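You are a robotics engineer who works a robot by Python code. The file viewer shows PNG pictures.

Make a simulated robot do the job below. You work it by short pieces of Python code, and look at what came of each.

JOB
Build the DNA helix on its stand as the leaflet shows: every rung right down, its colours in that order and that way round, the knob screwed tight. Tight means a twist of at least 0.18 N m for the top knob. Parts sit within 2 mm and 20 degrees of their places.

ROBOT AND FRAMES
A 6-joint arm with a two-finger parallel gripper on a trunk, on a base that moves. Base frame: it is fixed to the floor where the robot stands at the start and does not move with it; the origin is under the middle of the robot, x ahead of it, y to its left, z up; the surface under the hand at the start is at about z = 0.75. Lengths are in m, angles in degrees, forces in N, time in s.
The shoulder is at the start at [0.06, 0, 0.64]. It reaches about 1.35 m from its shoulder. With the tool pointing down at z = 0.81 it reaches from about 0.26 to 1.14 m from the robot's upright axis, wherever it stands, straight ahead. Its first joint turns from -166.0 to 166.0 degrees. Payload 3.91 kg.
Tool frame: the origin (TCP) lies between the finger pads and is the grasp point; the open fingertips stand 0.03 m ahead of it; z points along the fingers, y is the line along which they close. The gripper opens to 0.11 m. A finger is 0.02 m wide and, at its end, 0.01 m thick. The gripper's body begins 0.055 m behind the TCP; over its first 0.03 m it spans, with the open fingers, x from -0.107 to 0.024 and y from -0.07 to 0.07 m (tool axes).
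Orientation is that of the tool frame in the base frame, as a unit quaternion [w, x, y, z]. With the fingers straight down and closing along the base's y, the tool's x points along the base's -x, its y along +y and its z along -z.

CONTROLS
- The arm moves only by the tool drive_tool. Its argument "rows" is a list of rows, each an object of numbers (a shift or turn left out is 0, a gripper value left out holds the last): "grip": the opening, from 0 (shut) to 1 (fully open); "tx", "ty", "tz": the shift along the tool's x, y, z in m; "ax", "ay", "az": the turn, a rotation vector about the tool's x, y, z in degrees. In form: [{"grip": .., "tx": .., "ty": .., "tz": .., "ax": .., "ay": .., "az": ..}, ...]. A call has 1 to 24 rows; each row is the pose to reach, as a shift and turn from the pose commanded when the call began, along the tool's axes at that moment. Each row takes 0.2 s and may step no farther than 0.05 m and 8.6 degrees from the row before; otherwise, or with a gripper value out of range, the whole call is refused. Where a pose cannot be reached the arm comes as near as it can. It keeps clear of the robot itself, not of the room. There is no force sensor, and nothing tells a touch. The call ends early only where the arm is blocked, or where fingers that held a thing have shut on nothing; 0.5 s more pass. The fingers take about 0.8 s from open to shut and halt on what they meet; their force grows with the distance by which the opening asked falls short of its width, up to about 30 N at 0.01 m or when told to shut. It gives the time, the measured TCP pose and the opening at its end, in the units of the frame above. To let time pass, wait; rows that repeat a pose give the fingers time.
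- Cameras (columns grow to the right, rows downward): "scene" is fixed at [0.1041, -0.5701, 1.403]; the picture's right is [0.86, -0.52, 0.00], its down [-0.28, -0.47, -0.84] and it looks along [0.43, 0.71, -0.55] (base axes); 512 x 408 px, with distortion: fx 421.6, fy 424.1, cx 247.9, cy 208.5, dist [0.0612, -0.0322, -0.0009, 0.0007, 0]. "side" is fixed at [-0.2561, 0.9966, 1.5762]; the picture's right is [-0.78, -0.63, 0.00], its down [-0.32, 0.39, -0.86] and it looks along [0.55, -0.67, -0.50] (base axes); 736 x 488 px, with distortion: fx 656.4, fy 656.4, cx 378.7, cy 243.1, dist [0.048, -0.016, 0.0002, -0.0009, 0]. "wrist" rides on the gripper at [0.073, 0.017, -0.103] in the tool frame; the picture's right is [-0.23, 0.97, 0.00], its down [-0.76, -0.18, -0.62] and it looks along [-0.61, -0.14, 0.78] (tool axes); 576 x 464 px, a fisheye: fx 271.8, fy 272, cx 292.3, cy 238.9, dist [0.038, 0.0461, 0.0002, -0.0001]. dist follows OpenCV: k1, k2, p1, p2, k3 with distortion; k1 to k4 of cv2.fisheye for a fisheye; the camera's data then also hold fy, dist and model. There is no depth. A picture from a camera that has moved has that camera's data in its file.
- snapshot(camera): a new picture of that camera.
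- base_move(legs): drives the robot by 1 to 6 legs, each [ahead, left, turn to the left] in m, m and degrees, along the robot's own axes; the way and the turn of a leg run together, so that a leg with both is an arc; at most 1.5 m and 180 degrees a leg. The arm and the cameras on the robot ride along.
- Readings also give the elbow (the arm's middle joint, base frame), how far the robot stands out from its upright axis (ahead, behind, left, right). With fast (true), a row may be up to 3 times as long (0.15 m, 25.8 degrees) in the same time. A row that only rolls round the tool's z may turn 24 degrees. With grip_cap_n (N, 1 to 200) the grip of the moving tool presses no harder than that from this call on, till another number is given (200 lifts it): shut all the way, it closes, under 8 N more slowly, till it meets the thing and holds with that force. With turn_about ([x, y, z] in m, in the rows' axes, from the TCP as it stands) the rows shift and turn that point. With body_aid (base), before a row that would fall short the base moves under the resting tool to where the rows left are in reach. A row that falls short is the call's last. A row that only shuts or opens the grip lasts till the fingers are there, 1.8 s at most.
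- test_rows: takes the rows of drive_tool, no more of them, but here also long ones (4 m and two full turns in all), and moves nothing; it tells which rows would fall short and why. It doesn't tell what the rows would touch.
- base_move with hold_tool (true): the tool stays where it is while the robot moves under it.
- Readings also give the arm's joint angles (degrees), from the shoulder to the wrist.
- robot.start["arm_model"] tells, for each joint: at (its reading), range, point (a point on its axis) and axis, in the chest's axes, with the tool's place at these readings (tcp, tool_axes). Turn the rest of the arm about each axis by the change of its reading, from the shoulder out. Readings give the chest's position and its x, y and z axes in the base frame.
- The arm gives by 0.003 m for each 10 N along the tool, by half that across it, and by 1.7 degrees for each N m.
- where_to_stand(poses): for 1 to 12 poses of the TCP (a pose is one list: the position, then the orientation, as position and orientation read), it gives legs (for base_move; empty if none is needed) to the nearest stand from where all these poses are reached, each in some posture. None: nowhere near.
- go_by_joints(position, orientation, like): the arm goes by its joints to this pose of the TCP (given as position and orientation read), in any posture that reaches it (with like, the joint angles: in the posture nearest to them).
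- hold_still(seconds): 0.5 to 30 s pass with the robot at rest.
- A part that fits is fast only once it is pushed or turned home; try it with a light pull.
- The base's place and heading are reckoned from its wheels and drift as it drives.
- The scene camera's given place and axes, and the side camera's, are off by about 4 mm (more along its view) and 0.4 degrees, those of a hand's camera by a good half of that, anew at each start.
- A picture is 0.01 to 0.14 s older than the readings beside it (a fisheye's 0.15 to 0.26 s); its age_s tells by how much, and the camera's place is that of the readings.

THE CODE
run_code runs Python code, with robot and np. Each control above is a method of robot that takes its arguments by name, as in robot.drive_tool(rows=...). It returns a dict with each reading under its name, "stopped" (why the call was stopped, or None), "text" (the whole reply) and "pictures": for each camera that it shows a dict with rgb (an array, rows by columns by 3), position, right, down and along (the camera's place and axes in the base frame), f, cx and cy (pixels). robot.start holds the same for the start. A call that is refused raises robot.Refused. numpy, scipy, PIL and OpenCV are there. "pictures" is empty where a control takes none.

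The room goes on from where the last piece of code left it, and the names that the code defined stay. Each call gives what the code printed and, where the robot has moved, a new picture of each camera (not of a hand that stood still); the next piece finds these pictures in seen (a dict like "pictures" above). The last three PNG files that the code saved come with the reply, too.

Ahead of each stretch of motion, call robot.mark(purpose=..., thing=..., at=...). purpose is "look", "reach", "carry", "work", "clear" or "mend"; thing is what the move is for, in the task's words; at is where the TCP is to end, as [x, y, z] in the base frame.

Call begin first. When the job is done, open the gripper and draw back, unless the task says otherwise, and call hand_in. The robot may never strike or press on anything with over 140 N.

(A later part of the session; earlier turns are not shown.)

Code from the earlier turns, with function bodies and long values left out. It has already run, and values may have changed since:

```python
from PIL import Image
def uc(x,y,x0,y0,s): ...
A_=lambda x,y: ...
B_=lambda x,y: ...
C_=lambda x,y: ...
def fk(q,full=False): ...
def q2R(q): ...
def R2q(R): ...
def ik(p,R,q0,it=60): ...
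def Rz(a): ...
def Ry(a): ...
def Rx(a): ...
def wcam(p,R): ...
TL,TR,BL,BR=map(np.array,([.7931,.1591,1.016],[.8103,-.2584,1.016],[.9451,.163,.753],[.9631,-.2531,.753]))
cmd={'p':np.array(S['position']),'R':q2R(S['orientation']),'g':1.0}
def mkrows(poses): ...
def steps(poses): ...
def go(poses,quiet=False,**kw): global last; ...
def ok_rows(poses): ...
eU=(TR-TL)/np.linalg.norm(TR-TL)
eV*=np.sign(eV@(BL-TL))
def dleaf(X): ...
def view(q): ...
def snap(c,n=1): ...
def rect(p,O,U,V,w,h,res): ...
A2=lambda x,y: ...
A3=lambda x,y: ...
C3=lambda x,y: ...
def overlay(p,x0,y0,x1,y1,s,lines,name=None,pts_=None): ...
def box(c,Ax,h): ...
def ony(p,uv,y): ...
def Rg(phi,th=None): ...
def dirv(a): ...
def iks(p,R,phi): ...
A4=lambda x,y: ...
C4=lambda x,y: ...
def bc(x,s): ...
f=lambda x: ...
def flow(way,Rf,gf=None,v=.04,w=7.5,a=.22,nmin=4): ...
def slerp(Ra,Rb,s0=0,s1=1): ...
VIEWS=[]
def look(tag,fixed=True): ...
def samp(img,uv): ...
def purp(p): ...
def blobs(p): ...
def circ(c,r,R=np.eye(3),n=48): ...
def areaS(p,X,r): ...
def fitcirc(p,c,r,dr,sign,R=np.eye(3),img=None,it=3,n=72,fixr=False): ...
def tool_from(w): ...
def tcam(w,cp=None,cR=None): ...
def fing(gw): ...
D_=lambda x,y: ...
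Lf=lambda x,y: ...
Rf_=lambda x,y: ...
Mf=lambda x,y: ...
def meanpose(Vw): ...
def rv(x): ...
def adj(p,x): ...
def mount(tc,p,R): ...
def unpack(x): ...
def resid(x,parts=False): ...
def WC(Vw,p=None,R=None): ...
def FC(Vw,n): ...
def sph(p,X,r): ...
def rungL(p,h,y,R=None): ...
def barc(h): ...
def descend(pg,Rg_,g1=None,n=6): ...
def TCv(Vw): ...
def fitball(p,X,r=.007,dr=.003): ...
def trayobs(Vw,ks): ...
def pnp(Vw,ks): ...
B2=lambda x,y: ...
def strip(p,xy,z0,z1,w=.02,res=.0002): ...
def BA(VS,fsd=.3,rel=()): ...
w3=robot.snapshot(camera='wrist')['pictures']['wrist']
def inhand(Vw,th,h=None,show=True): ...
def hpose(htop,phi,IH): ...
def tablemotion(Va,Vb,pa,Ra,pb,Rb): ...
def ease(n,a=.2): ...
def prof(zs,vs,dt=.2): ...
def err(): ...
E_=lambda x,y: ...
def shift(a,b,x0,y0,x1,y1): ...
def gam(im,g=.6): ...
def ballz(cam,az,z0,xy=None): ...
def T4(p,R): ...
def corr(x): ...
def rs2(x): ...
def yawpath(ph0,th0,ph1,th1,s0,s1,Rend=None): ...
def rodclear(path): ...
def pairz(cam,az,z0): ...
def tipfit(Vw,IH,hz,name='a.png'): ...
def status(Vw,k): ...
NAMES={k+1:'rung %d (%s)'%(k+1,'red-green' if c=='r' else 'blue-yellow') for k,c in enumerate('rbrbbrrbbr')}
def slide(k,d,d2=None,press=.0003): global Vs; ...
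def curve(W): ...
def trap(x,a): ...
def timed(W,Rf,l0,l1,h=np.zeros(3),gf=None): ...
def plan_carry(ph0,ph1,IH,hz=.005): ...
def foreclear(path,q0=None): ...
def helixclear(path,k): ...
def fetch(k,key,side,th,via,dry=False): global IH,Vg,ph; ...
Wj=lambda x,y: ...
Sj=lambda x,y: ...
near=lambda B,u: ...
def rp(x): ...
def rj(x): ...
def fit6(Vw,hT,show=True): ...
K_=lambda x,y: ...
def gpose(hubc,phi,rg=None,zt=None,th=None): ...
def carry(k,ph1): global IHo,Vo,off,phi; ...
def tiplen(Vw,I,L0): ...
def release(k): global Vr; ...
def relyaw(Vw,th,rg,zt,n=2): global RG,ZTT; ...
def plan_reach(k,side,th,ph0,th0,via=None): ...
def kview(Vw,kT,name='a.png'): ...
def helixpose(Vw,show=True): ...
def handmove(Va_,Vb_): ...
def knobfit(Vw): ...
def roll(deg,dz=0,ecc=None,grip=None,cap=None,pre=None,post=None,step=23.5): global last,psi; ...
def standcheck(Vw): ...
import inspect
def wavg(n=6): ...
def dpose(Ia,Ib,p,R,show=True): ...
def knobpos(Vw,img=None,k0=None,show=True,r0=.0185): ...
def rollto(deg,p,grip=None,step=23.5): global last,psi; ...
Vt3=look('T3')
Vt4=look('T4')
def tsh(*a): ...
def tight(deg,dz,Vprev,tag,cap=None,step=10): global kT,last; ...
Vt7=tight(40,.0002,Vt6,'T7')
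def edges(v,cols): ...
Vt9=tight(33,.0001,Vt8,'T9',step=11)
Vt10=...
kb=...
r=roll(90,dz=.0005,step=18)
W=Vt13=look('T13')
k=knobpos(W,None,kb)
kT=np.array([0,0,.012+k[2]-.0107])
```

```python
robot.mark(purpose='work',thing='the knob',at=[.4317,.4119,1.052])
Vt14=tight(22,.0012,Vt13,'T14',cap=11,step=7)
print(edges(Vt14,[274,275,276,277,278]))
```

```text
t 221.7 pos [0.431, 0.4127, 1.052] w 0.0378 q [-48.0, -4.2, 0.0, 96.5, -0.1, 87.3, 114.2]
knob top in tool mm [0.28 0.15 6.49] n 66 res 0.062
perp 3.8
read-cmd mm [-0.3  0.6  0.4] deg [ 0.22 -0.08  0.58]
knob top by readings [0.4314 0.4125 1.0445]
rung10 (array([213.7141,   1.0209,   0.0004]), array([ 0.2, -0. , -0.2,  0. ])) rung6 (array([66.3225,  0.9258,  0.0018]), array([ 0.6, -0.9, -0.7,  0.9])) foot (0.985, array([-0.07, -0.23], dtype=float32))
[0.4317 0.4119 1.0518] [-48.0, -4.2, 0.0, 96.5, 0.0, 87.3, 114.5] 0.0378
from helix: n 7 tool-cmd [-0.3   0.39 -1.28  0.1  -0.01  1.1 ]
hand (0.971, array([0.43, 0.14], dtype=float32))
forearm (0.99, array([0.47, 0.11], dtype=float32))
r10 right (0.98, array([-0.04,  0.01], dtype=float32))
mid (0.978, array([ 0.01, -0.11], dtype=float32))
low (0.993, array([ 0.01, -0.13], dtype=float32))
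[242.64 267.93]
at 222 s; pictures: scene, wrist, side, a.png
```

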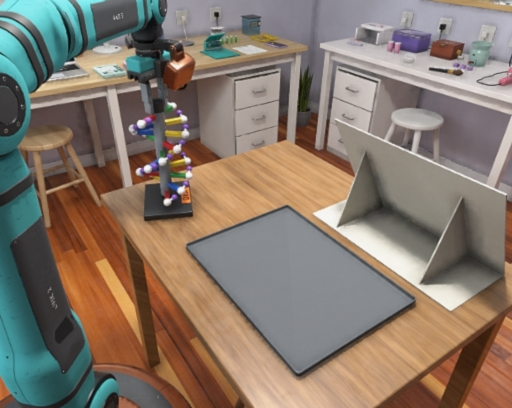

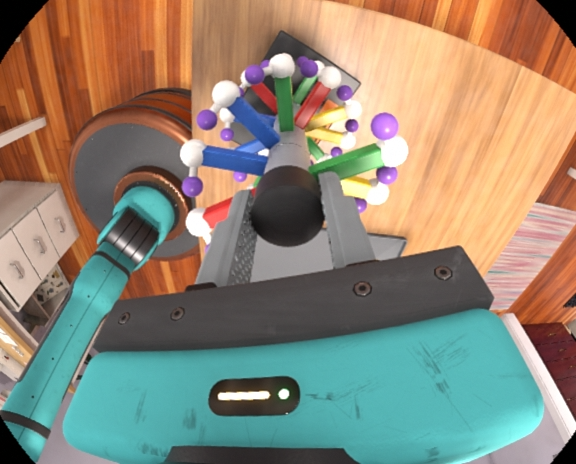

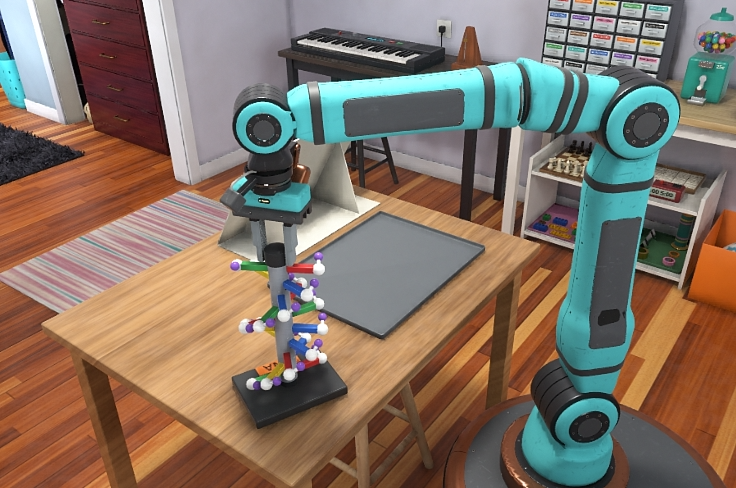

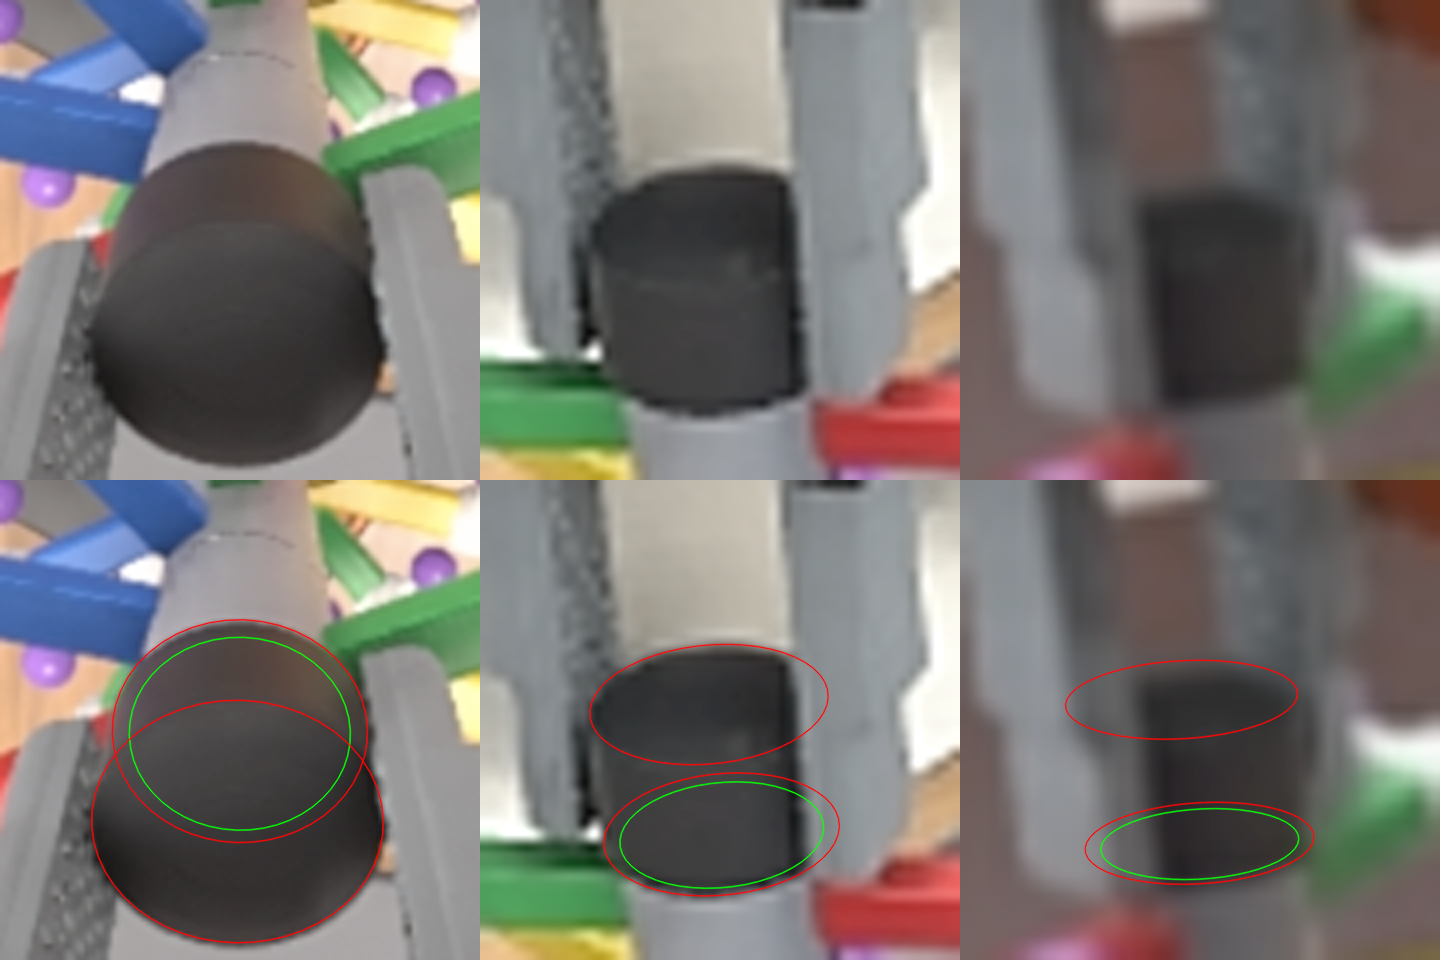

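```python
robot.mark(purpose='clear',thing='the knob',at=[.40,.30,1.17])
go([(cmd['p'],cmd['R'],.5)])
Vo5=look('O5');Vo5['w']['rgb']=wavg();x=dpose(Vt14['w']['rgb'],Vo5['w']['rgb'],cmd['p'],cmd['R']);print('twist let go Nm',round(-x[5]/1.7,3));knobpos(Vo5,None,kb);err();kview(Vo5,kT,'b.png');standcheck(Vo5);print(edges(Vo5,[274,275,276,277,278]))
for nm,b in(('hand',(235,80,290,135)),('r10 right',(296,250,330,278)),('mid',(236,300,332,340)),('low',(244,345,330,392))):print(nm,tsh(Vt14['si'],Vo5['si'],*b))
```

```text
t 223.0 pos [0.4314, 0.4124, 1.0513] err mm [-0.3  0.5 -0.5] deg [ 0.13 -0.22 -0.16] w 0.0552 q [-48.0, -4.2, 0.0, 96.5, 0.0, 87.3, 115.1]
hand moved mm [-0.28 -1.05 -0.52] deg [-0.06   0.056 -0.666] n 232 42 res px 0.097
twist let go Nm 0.392
knob top in tool mm [1.22 0.59 6.18] n 66 res 0.068
read-cmd mm [-0.3  0.6 -0.4] deg [ 0.13 -0.18 -0.08]
knob top by readings [0.4314 0.4126 1.0436]
rung10 (array([213.7385,   1.021 ,   0.0004]), array([ 0.2, -0. , -0.1,  0. ])) rung6 (array([66.3241,  0.9259,  0.0018]), array([ 0.6, -0.9, -0.7,  0.9])) foot (0.985, array([-0.07, -0.24], dtype=float32))
[242.65 267.91]
hand (0.957, array([0.26, 0.51], dtype=float32))
r10 right (0.919, array([ 0.14, -0.01], dtype=float32))
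mid (1.0, array([-0.01, -0.01], dtype=float32))
low (1.0, array([0.01, 0.  ], dtype=float32))
at 223 s; pictures: scene, wrist, side, b.png
```

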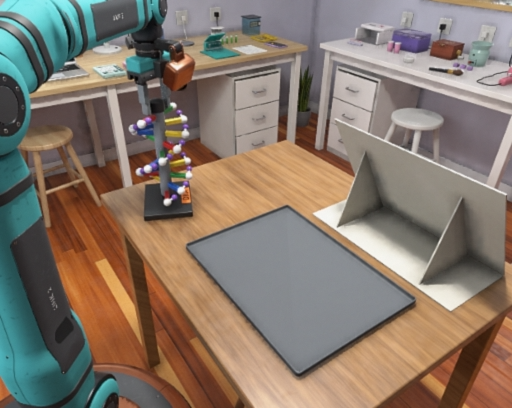

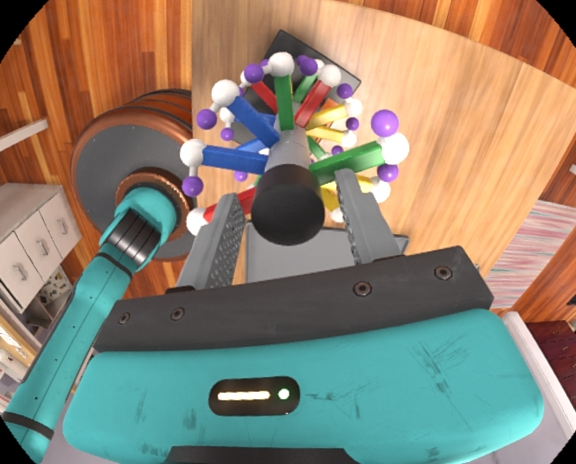

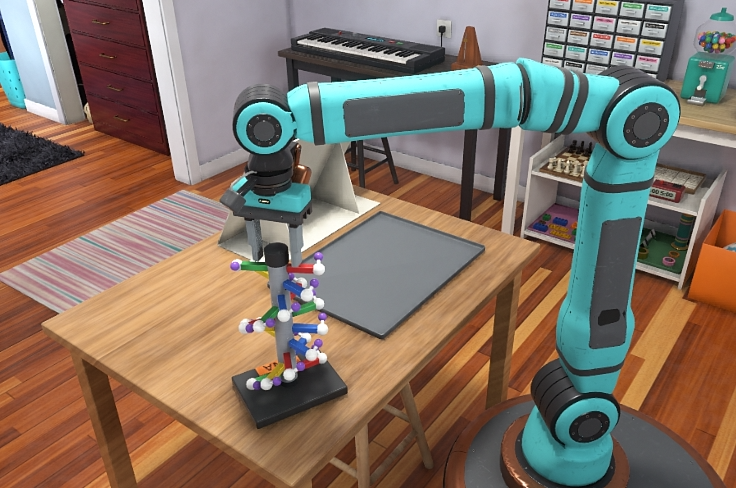

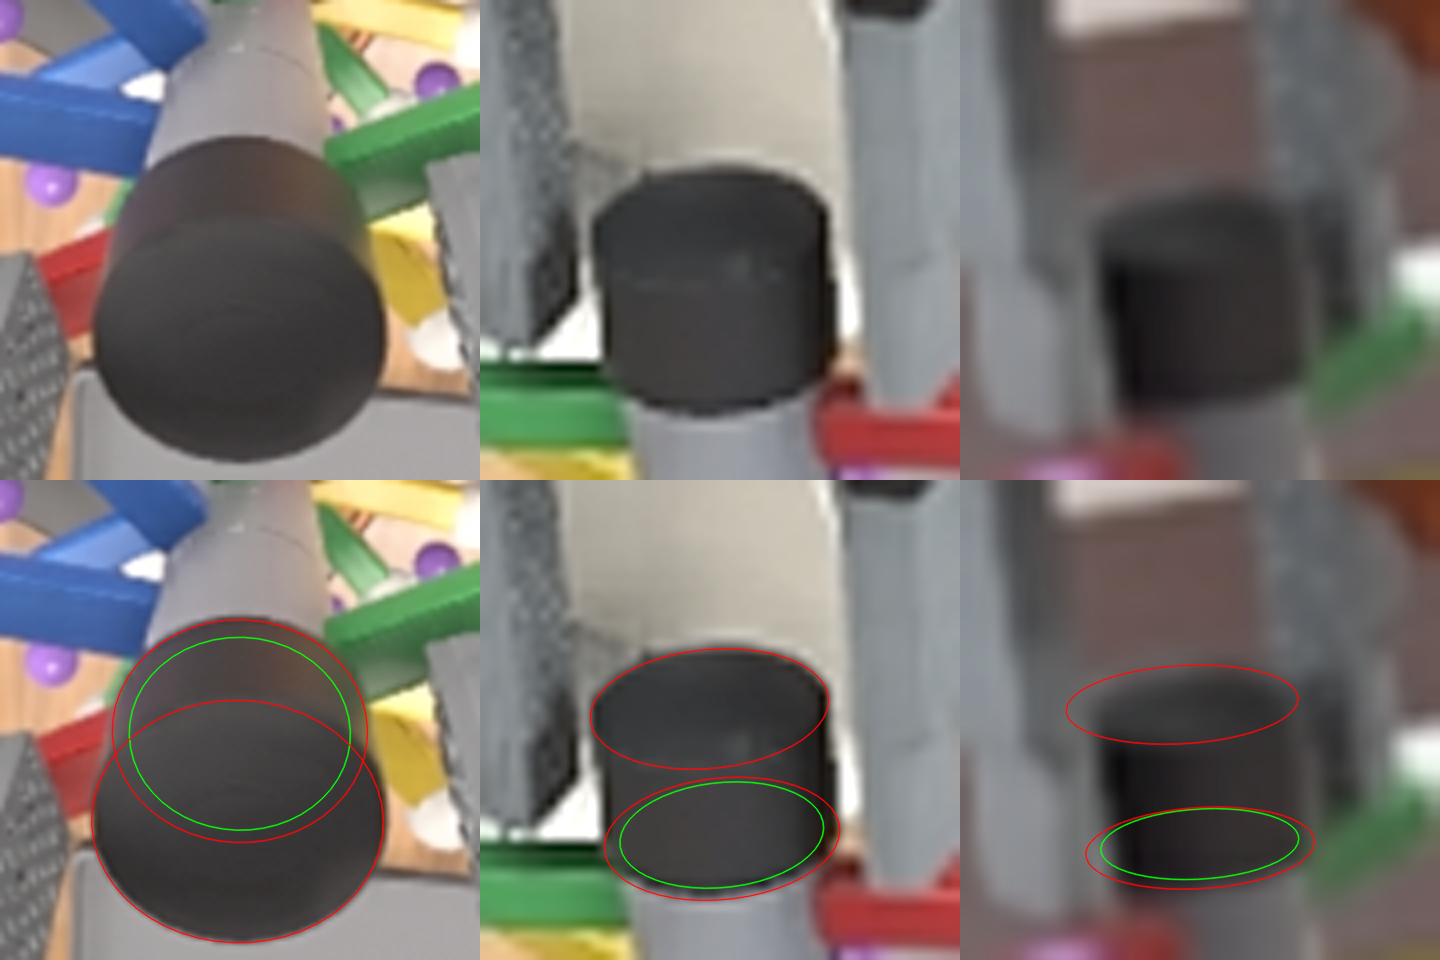

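```python
p0=cmd['p'].copy();P=[p0,p0+[0,0,.11],np.array([.432,.39,1.18]),np.array([.44,.26,1.18])]
robot.mark(purpose='clear',thing='the knob',at=[.44,.26,1.18])
poses=[]
for u in ease(10,.25):
    p=(1-u)**3*P[0]+3*u*(1-u)**2*P[1]+3*u*u*(1-u)*P[2]+u**3*P[3];poses.append((p,cmd['R'],float(np.clip(.5+(p[2]-p0[2]-.01)/.06*.5,.5,1))))
print([p[0].round(3) for p in poses]);t=robot.test_rows(rows=mkrows(poses));print(t['text'][:300])
```

```text
[array([0.432, 0.412, 1.062]), array([0.432, 0.411, 1.089]), array([0.432, 0.405, 1.122]), array([0.432, 0.395, 1.146]), array([0.433, 0.376, 1.163]), array([0.435, 0.349, 1.173]), array([0.437, 0.312, 1.178]), array([0.439, 0.277, 1.18 ]), array([0.44, 0.26, 1.18]), array([0.44, 0.26, 1.18])]
every row is in reach
at 223 s; pictures: scene, wrist, side
```

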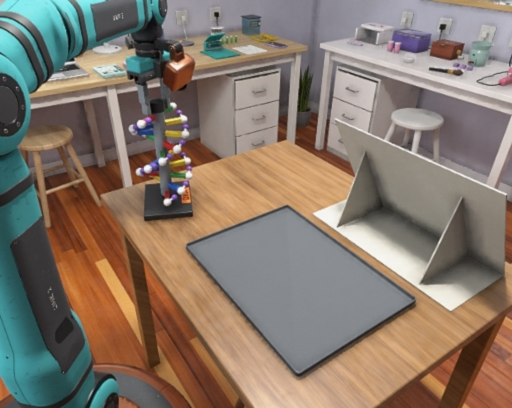

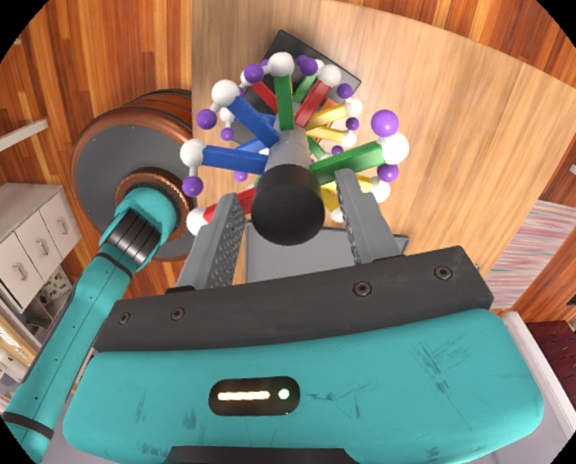

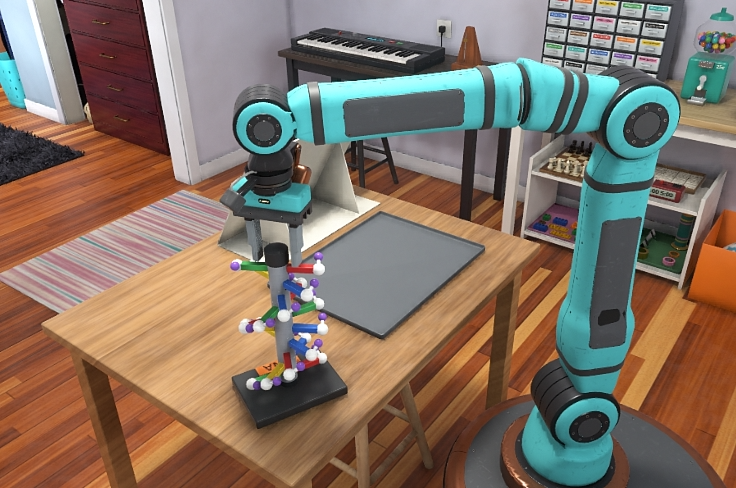

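```python
go(poses[:9])
Vf=look('final');Vf['si']['rgb']=snap('side',6)['rgb'];Vf['sc']['rgb']=snap('scene',6)['rgb'];standcheck(Vf);print(edges(Vf,[274,275,276,277,278]))
Image.fromarray(np.hstack([gam(overlay(FC(Vf,'si'),225,232,350,432,6,[]),.85),gam(overlay(FC(Vf,'sc'),122,82,205,232,8,[]),.85)])).save('a.png')
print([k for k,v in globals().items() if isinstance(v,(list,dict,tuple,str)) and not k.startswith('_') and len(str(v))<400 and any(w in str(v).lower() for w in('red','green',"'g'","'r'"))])
print([v['tag'] for v in VIEWS[:8]])
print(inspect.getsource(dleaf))
```

```text
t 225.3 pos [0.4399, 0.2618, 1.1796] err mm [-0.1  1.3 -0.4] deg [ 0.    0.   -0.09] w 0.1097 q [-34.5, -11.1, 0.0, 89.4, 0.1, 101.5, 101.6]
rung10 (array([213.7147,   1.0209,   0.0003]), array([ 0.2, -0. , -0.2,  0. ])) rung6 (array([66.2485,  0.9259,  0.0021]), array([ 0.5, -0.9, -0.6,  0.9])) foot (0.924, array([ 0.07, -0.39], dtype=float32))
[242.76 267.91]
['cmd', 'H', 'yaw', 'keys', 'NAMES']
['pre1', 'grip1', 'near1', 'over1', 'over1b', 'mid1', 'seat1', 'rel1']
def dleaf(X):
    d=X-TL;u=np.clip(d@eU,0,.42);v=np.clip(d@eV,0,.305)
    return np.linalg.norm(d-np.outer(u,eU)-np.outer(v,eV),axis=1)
at 225 s; pictures: scene, wrist, side, a.png
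```

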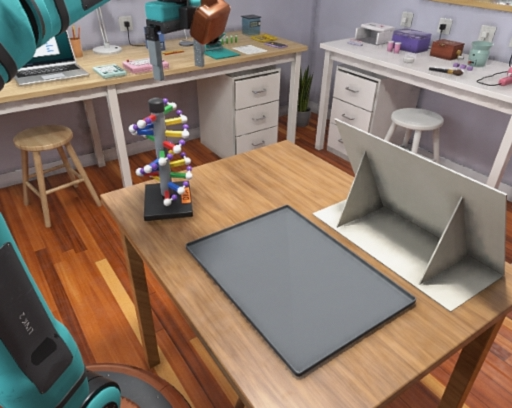

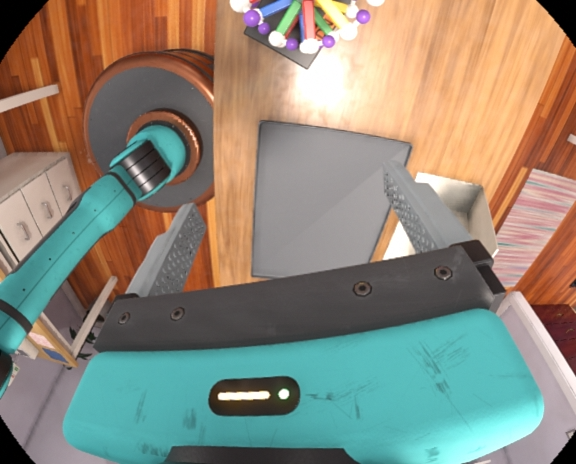

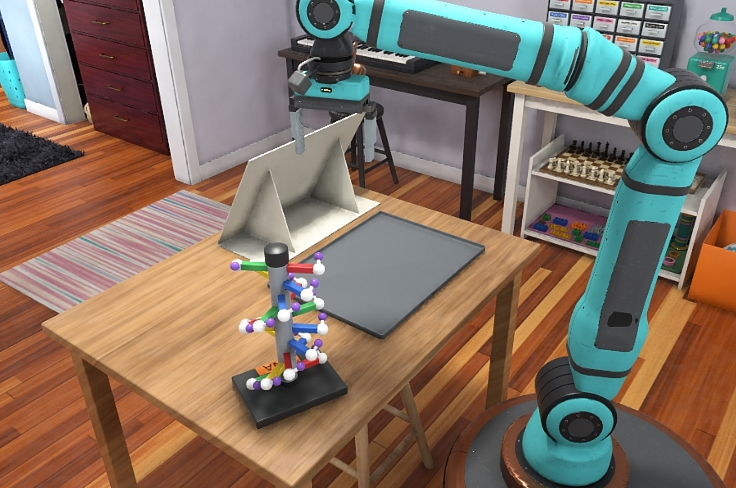

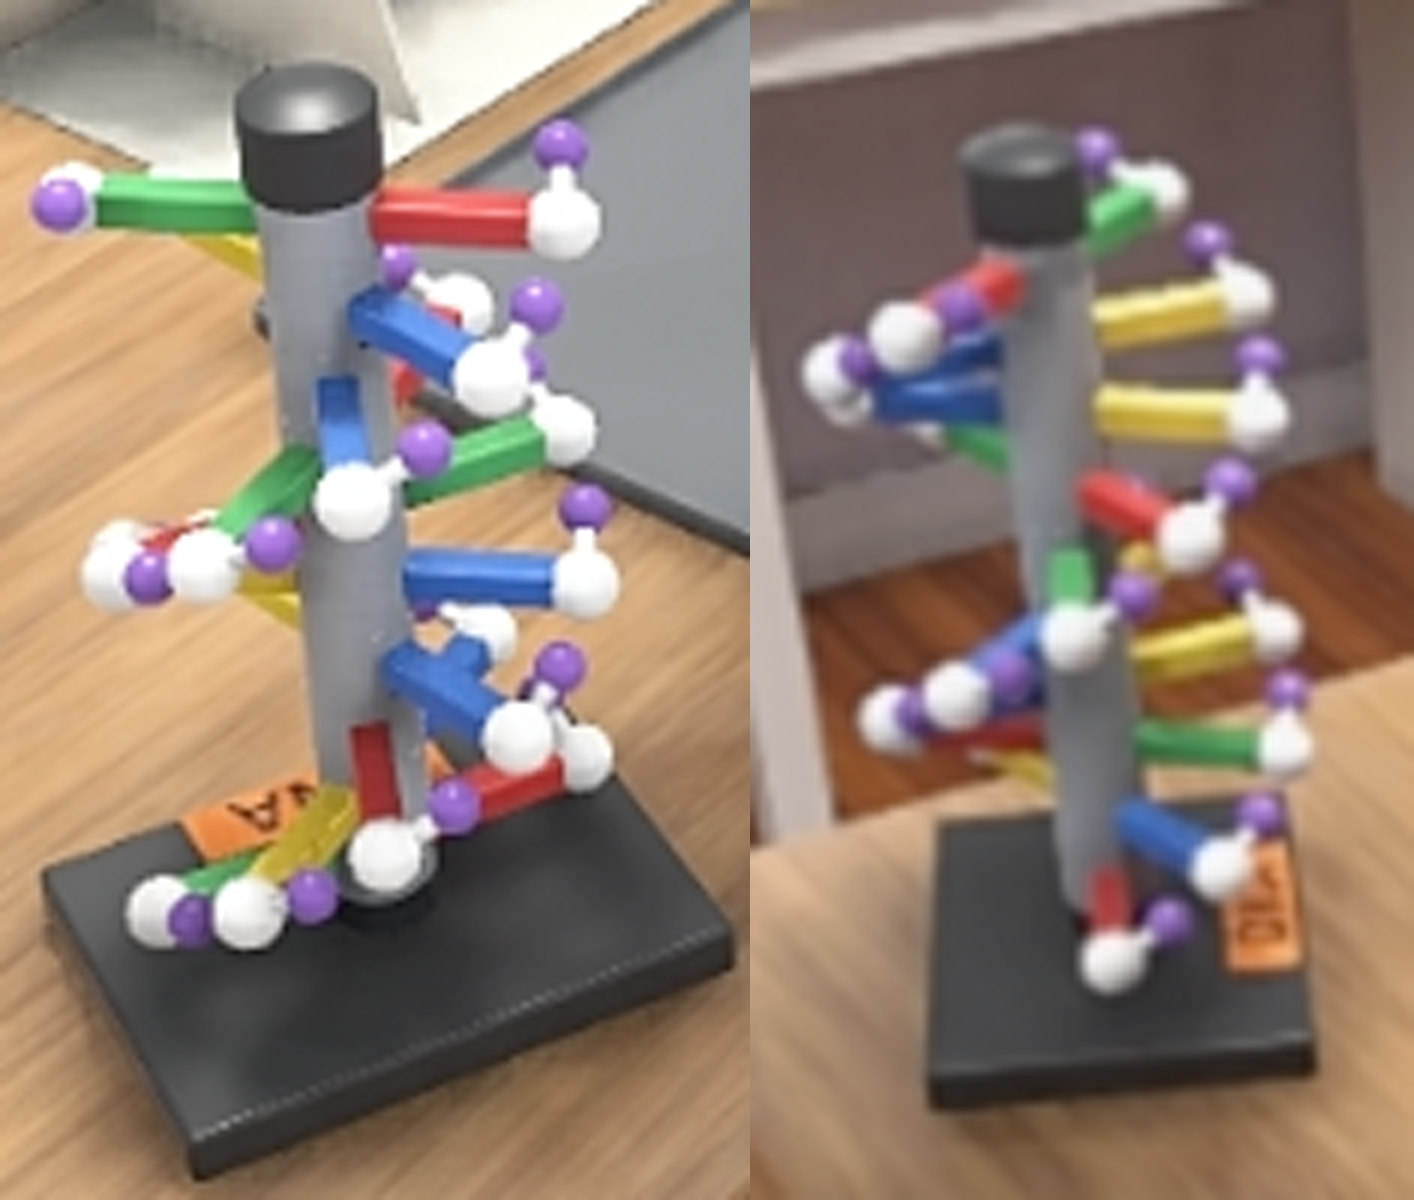

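```python
print(NAMES)
ctr=TL+eU*.21+eV*.15;nrm=np.cross(eV,eU);C=[]
def scan(n,v,d=0):
    if isinstance(v,dict):
        if 'rgb' in v and v.get('model')=='fisheye' and 'position' in v:
            o=np.array(v['position'])-ctr;C.append((float(o@nrm/np.linalg.norm(o)),float(np.linalg.norm(o)),n,v))
        elif d<2:
            for k,x in v.items():scan(n+'.'+str(k),x,d+1)
for n,v in list(globals().items()):
    if not n.startswith('_'):scan(n,v)
C.sort(key=lambda c:-c[0]);print([(round(c[0],2),round(c[1],2),c[2]) for c in C[:6]])
Image.fromarray(rect(C[0][3],TL,eU,eV,.42,.305,.0003)).save('b.png')
```

```text
{1: 'rung 1 (red-green)', 2: 'rung 2 (blue-yellow)', 3: 'rung 3 (red-green)', 4: 'rung 4 (blue-yellow)', 5: 'rung 5 (blue-yellow)', 6: 'rung 6 (red-green)', 7: 'rung 7 (red-green)', 8: 'rung 8 (blue-yellow)', 9: 'rung 9 (blue-yellow)', 10: 'rung 10 (red-green)'}
[(0.93, 1.28, 'c'), (0.93, 1.28, 'TC'), (0.81, 0.4, 'Vg.w'), (0.79, 0.31, 'Vg2.w'), (0.78, 0.31, 'cB'), (0.73, 0.2, 'w3')]
at 225 s; pictures: b.png
```

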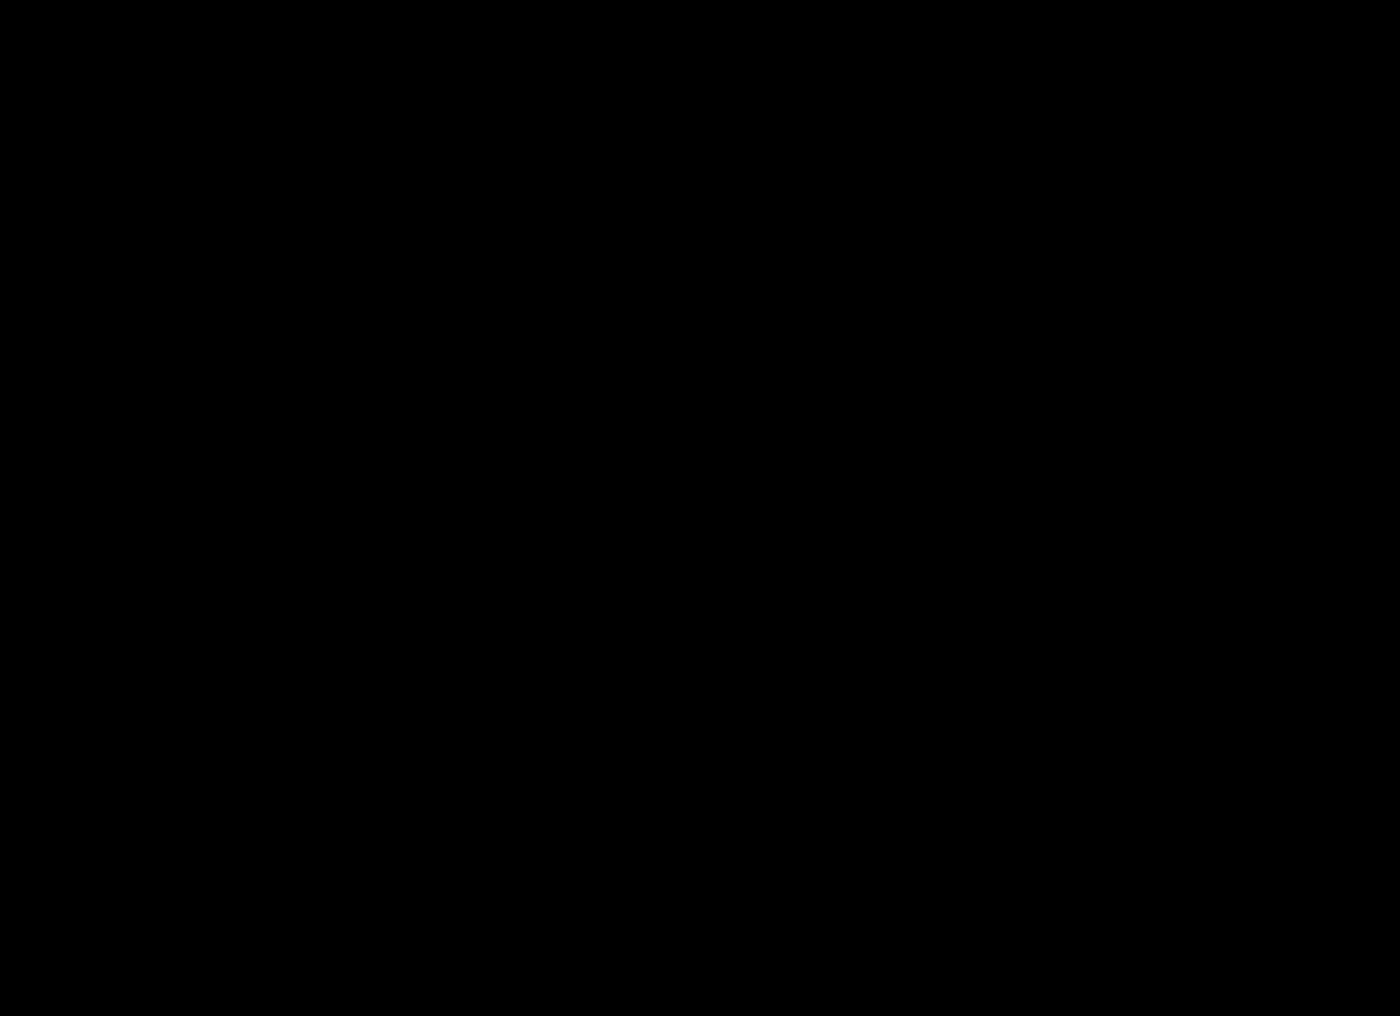

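```python
Image.fromarray(rect(w3,TL,eU,eV,.42,.305,.0003)).save('b.png')
print([(round(c[0],2),round(c[1],2),c[2]) for c in C[5:12]])
```

```text
[(0.73, 0.2, 'w3'), (0.56, 0.22, 'w'), (0.56, 0.22, 'ww'), (0.56, 0.22, 'V2.w'), (0.55, 0.62, 'Ve.w'), (0.53, 0.22, 'c2'), (0.53, 0.22, 'cA')]
at 225 s; pictures: b.png
```

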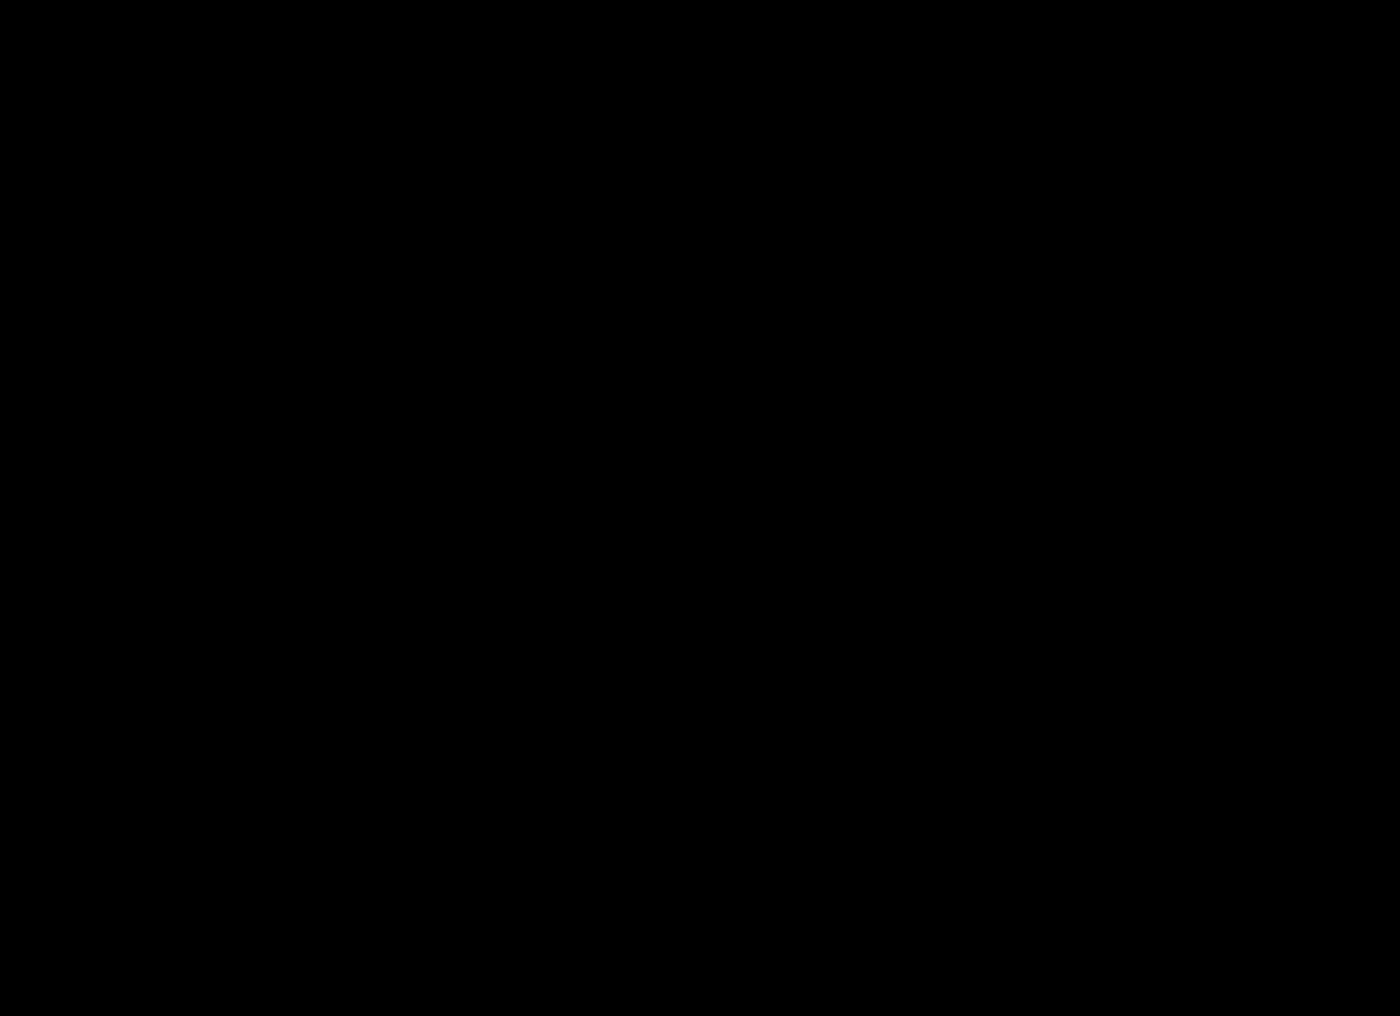

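```python
print([(round(c[0],2),round(c[1],2),c[2]) for c in C[-5:]])
Image.fromarray(rect(C[-1][3],TL,eU,eV,.42,.305,.0003)).save('b.png')
```

```text
[(0.24, 0.67, 'Vk2.w'), (0.24, 0.67, 'Vk1.w'), (0.24, 0.67, 'Vo.w'), (-0.84, 0.32, 'W1'), (-0.84, 0.32, 'VL.w')]
at 225 s; pictures: b.png
```

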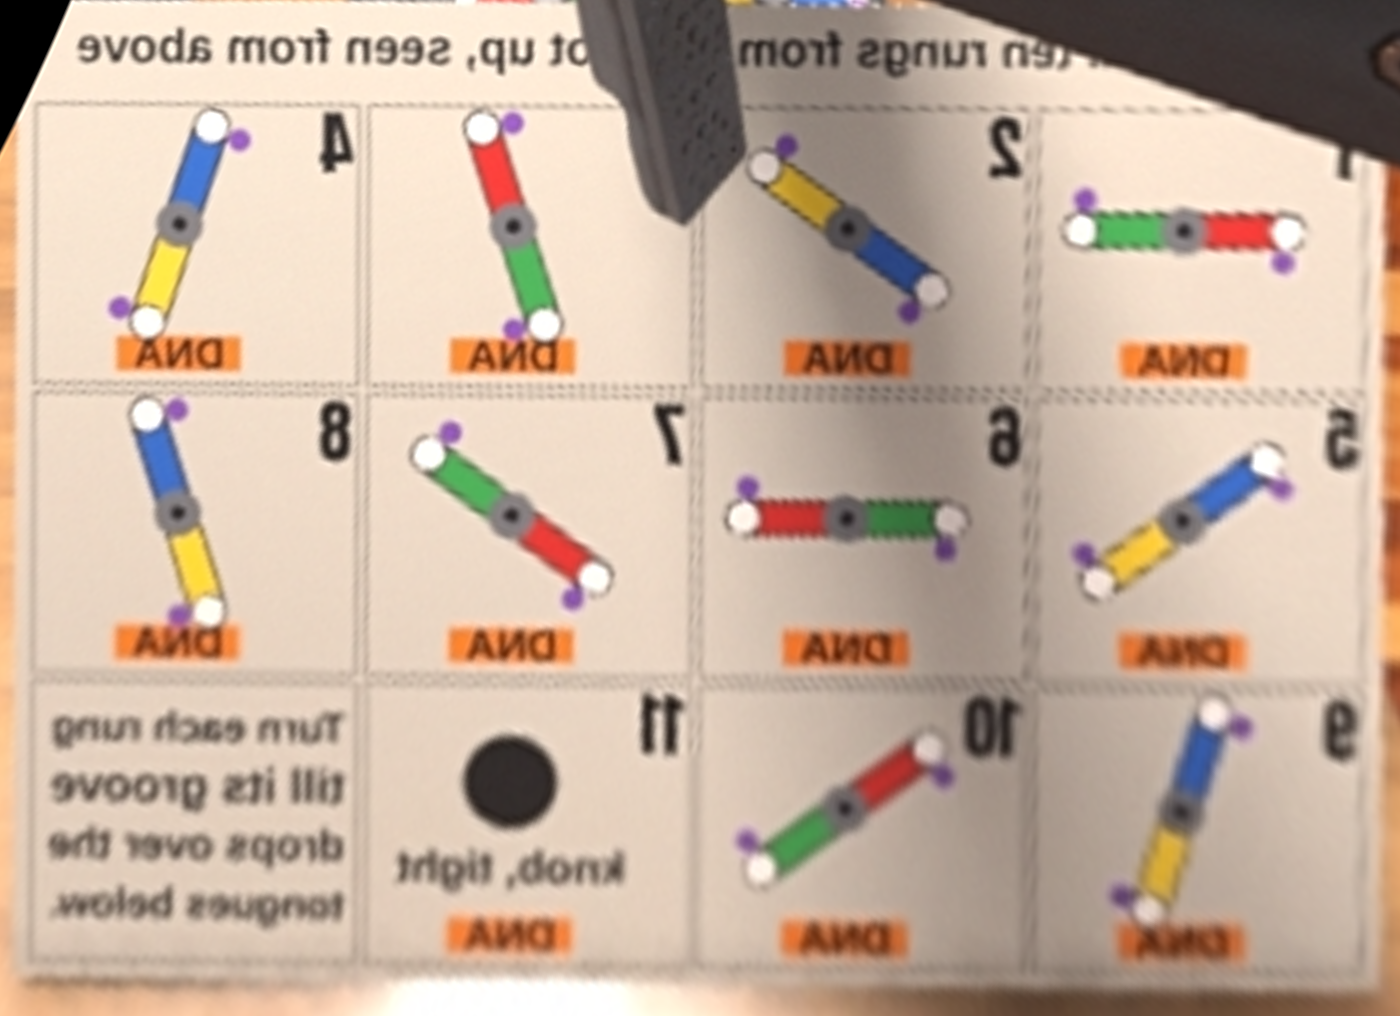

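Request:
hand_in()

```text
Handed in.
```

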